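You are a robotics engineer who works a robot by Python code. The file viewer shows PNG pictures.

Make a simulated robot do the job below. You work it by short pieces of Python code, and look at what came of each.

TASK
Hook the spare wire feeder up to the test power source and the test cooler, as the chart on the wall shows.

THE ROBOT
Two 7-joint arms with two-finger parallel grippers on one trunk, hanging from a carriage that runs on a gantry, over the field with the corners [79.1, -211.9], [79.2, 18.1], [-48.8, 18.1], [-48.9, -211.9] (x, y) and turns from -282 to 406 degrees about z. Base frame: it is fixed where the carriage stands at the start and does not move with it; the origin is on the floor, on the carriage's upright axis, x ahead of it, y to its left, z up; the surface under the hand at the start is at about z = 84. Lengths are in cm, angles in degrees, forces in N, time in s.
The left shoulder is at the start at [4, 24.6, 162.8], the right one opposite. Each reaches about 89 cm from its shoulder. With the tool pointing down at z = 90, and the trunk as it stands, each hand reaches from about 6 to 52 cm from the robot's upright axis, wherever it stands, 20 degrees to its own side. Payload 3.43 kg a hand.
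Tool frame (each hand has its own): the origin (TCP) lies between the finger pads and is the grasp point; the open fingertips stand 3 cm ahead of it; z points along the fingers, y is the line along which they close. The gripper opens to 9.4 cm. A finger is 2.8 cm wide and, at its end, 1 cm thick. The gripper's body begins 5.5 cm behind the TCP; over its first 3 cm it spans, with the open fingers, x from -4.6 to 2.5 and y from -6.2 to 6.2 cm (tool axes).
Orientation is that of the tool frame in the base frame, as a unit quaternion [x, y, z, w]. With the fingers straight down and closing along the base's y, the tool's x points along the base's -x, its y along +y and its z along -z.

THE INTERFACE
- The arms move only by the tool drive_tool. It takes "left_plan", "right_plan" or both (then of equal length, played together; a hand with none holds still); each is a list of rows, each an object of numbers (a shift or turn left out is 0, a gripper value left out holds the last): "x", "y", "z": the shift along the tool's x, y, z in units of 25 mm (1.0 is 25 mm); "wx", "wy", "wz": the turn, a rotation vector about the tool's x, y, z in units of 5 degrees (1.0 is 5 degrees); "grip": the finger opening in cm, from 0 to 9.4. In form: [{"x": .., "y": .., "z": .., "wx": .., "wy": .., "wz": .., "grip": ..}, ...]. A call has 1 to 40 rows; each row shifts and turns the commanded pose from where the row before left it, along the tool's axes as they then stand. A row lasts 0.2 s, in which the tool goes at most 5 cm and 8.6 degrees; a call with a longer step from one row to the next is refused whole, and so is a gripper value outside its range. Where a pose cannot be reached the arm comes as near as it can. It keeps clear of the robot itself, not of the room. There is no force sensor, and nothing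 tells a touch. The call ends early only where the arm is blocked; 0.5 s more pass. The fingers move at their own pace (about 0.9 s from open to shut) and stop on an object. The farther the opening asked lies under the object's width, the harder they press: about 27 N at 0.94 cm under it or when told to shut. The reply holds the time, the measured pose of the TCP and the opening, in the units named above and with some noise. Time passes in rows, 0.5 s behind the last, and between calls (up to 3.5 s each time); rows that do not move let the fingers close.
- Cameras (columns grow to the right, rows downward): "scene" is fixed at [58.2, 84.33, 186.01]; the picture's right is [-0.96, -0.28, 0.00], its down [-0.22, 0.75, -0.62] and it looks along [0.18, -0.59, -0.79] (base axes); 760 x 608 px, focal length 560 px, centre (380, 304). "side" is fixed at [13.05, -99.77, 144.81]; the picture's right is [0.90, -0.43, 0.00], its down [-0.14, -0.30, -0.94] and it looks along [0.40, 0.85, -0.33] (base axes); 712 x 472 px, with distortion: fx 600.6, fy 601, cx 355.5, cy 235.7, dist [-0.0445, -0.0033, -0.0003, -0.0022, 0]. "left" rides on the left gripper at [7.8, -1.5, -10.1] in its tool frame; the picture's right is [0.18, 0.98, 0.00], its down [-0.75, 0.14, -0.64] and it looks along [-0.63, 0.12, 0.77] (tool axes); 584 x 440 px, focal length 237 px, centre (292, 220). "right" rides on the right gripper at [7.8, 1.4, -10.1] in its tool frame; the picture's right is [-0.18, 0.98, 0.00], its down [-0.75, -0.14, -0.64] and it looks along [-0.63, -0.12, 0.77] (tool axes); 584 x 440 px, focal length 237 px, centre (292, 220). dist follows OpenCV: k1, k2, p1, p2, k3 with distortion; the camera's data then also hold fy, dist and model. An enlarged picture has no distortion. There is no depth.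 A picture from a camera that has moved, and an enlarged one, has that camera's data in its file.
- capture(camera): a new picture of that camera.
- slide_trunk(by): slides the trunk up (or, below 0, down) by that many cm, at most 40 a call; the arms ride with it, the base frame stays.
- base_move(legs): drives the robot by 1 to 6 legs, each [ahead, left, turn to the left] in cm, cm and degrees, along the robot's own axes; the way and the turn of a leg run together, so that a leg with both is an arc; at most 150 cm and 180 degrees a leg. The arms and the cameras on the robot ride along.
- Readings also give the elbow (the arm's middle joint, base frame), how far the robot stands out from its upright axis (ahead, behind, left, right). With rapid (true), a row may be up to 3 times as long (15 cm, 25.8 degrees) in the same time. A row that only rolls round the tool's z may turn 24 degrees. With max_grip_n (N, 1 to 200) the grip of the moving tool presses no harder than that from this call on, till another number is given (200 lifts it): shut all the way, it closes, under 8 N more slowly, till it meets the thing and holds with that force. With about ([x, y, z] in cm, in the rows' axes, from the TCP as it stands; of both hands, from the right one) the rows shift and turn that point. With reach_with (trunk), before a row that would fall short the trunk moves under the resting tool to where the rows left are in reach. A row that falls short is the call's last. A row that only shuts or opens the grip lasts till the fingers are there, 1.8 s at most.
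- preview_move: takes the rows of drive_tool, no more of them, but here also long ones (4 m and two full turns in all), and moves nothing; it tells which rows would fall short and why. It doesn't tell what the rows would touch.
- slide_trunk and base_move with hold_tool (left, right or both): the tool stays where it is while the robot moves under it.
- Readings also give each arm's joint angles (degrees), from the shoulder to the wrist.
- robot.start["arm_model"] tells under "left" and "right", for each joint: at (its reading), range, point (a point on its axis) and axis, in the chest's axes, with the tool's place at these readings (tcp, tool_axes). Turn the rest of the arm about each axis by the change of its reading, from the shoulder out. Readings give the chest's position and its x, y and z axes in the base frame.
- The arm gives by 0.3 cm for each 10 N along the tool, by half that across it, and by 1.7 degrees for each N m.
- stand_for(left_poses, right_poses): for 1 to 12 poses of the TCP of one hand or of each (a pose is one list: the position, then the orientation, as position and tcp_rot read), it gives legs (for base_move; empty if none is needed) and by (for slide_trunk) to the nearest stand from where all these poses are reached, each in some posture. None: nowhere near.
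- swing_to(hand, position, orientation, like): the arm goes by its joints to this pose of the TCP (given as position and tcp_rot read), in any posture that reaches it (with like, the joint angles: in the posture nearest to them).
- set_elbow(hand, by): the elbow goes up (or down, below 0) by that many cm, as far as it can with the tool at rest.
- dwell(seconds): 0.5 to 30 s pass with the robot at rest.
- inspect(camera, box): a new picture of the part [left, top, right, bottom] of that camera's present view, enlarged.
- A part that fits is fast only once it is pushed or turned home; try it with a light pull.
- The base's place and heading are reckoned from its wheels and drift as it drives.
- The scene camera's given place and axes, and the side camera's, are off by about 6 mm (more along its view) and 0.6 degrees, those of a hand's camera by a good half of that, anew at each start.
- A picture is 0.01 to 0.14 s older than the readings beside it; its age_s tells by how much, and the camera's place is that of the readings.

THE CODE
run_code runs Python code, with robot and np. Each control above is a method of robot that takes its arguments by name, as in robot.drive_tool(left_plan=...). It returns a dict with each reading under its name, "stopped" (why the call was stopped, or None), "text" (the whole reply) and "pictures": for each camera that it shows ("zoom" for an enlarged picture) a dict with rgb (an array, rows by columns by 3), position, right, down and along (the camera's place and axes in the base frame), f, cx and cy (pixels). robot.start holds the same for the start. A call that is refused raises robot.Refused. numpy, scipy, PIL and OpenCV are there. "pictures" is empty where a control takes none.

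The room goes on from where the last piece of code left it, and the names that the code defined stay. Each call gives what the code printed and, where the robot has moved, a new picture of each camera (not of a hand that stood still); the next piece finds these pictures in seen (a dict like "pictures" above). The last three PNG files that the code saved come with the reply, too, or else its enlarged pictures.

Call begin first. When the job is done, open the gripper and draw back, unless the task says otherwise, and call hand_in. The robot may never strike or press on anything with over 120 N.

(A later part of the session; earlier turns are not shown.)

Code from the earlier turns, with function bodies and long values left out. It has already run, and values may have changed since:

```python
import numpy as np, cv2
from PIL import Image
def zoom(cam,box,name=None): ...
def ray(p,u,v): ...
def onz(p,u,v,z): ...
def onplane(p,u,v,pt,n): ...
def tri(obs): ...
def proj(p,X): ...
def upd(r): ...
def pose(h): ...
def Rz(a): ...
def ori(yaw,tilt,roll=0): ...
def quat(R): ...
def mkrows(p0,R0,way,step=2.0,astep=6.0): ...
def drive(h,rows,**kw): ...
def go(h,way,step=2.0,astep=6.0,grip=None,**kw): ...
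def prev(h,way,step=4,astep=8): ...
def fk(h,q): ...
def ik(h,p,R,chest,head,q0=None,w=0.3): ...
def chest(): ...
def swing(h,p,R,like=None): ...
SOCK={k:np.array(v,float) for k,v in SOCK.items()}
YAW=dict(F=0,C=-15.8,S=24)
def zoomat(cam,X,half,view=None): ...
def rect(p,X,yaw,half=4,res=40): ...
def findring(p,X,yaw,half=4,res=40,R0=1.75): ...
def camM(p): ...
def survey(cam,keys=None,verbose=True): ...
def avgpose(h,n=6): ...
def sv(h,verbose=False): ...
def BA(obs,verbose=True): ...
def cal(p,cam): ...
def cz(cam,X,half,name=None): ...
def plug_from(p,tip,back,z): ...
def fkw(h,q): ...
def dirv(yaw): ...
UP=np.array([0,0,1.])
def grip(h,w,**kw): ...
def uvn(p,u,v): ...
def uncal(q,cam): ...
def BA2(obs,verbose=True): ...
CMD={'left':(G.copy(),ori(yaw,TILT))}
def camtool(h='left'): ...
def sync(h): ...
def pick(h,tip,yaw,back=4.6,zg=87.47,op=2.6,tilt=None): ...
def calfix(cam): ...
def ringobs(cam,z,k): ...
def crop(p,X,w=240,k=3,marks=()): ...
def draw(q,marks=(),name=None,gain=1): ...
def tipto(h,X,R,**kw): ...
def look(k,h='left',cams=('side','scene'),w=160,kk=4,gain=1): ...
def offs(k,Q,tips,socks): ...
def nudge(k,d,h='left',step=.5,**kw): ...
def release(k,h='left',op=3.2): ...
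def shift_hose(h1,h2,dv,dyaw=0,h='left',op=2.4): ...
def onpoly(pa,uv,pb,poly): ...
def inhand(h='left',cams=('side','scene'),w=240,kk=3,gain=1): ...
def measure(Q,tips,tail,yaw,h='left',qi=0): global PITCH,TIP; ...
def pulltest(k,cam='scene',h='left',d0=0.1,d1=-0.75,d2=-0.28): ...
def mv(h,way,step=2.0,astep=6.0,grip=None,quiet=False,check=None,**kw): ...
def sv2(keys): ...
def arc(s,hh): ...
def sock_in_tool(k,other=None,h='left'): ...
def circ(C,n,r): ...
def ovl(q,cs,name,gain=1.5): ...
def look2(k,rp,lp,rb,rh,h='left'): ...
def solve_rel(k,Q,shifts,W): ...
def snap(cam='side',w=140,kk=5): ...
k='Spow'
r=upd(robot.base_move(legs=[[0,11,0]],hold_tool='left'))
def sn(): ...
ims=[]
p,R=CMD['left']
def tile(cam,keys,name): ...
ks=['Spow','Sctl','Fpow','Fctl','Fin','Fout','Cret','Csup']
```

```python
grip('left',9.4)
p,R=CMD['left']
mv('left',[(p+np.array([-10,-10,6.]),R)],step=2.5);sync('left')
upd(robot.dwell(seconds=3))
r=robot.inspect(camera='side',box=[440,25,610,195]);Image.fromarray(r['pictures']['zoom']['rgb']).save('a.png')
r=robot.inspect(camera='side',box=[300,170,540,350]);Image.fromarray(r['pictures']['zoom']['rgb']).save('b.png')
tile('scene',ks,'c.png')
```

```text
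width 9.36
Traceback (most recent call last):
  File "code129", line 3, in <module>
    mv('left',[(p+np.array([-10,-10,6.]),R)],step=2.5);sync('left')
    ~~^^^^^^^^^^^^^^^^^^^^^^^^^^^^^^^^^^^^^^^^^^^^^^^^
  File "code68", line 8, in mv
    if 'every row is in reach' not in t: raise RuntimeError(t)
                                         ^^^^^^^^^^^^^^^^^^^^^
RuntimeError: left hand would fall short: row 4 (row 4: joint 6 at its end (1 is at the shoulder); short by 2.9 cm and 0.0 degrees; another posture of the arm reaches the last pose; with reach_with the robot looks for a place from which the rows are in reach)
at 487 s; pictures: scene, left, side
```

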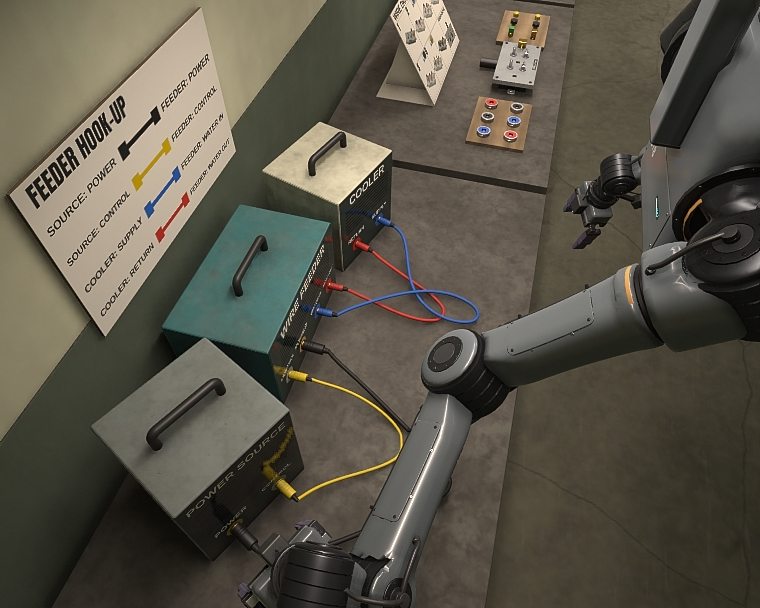

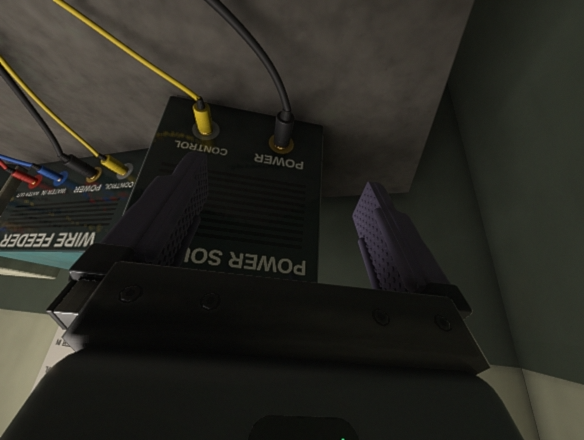

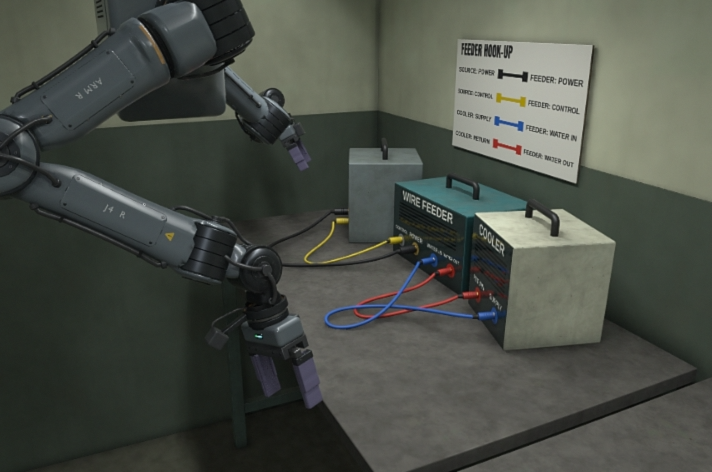

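```python
r=robot.slide_trunk(by=14);print(r['stopped']);upd(r)
r=robot.dwell(seconds=3);upd(r);print(r['text'][:900])
r=robot.inspect(camera='side',box=[440,25,610,195]);Image.fromarray(r['pictures']['zoom']['rgb']).save('a.png')
r=robot.inspect(camera='side',box=[300,170,540,350]);Image.fromarray(r['pictures']['zoom']['rgb']).save('b.png')
tile('scene',ks,'c.png')
```

```text
None
time: 492.4
left_position: [75.17, 70.91, 120.26]
left_tcp_rot: [0.211, 0.948, -0.052, 0.232]
left_width: 9.36
left_joint angles: [46.9, 1.6, 88.8, 81.2, -75.6, -111.8, -32.8]
left_elbow: [56.98, 45.14, 135.93]
right_position: [37.8, -22.39, 105.92]
right_tcp_rot: [-0.188, 0.972, -0.119, 0.069]
right_width: 9.41
right_joint angles: [-66.7, 9.7, 15.3, 128.6, -8.3, -52.9, -9.8]
right_elbow: [3.51, -15.37, 142.89]
trunk travel left (down, up): [-74.3, 3.8]
robot x, y, heading: [28.33, 15.92, 0.4]
stands out: [52.0, 32.3, 63.3, 44.8]
chest position: [28.51, 16.01, 158.8]
chest axes: [[0.9999, 0.0129, 0.0], [-0.0129, 0.9999, 0.0], [0.0, 0.0, 1.0]]
at 492 s; pictures: scene, right, left, side, a.png, b.png, c.png
```

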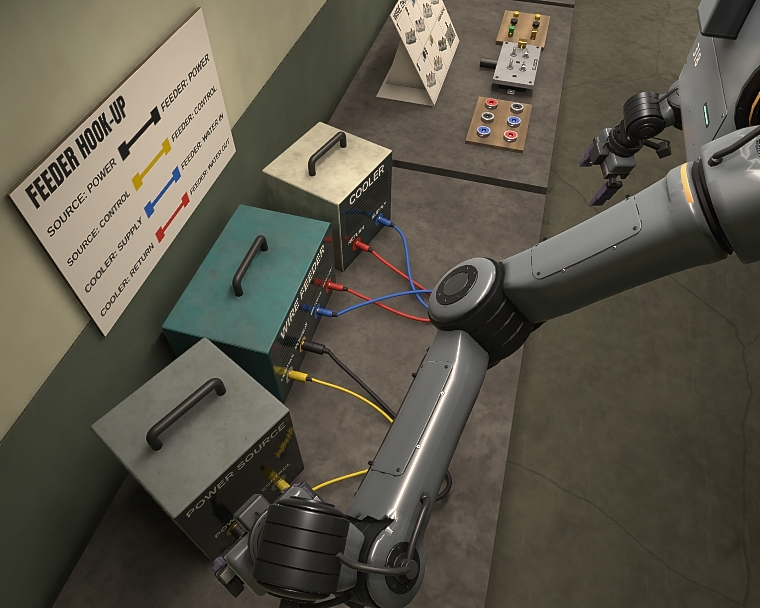

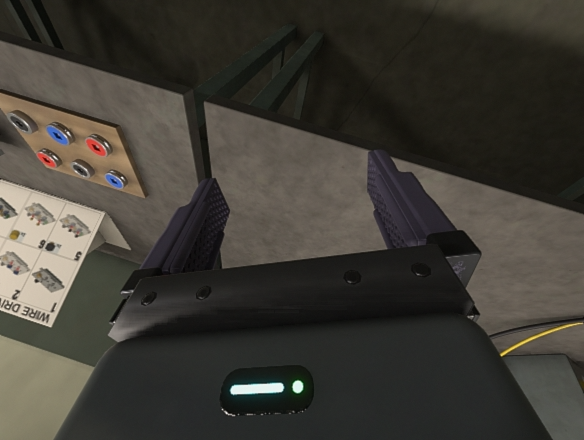

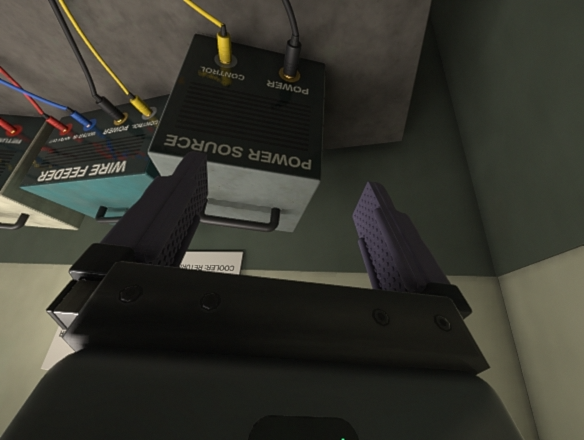

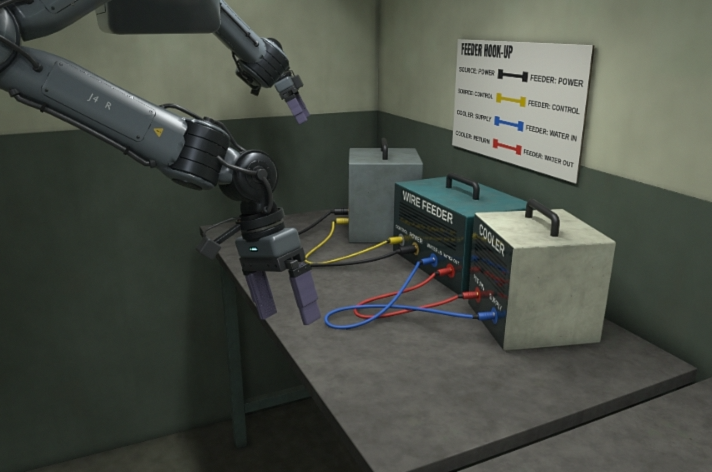

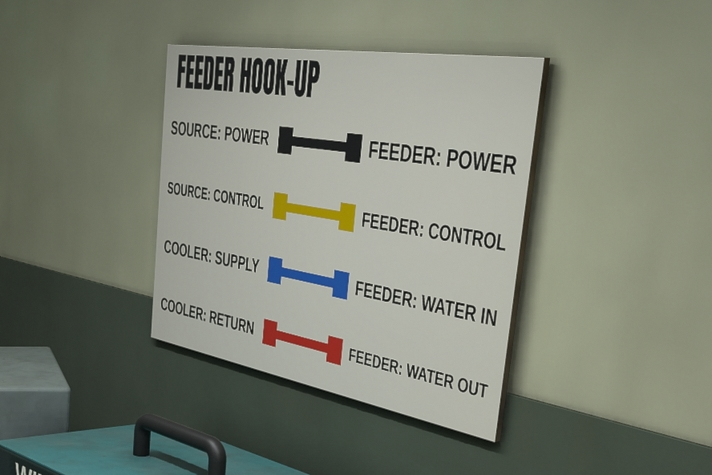

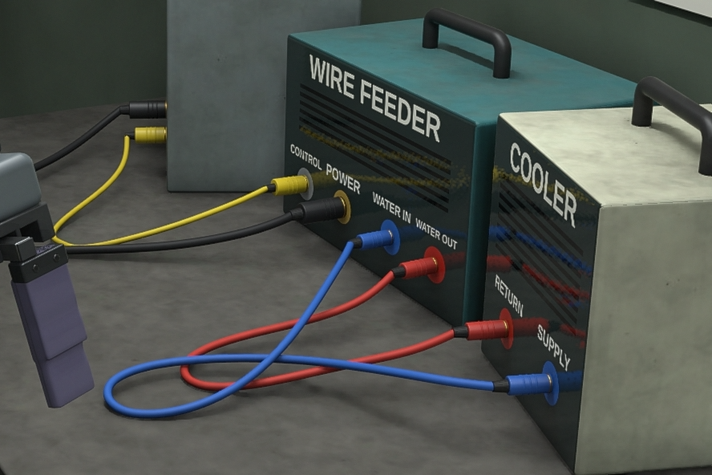

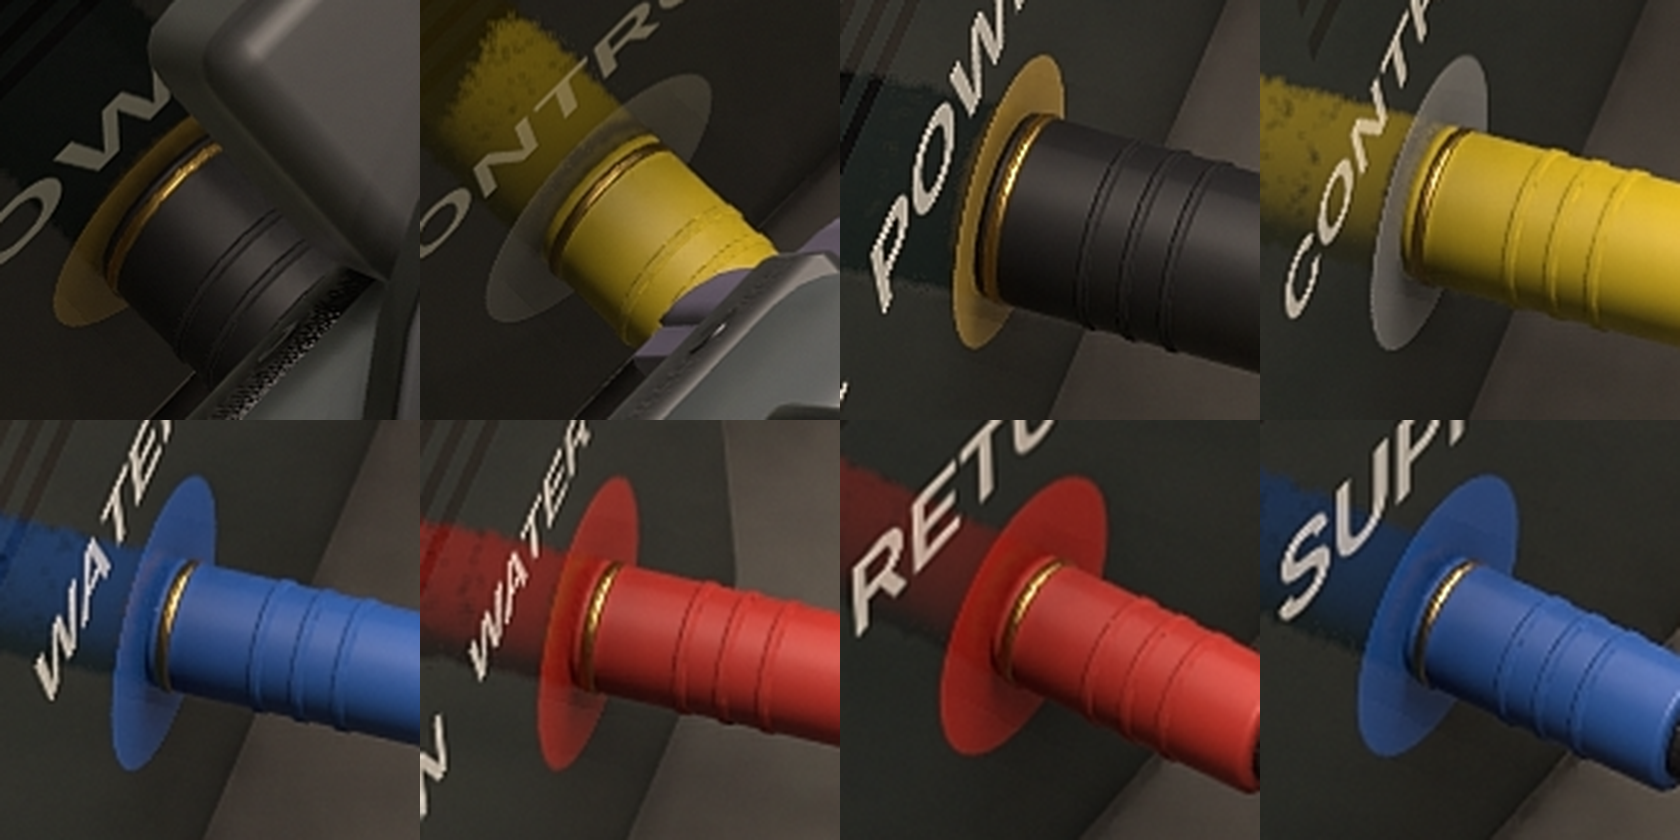

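Request:
hand_in()

```text
Handed in.
```

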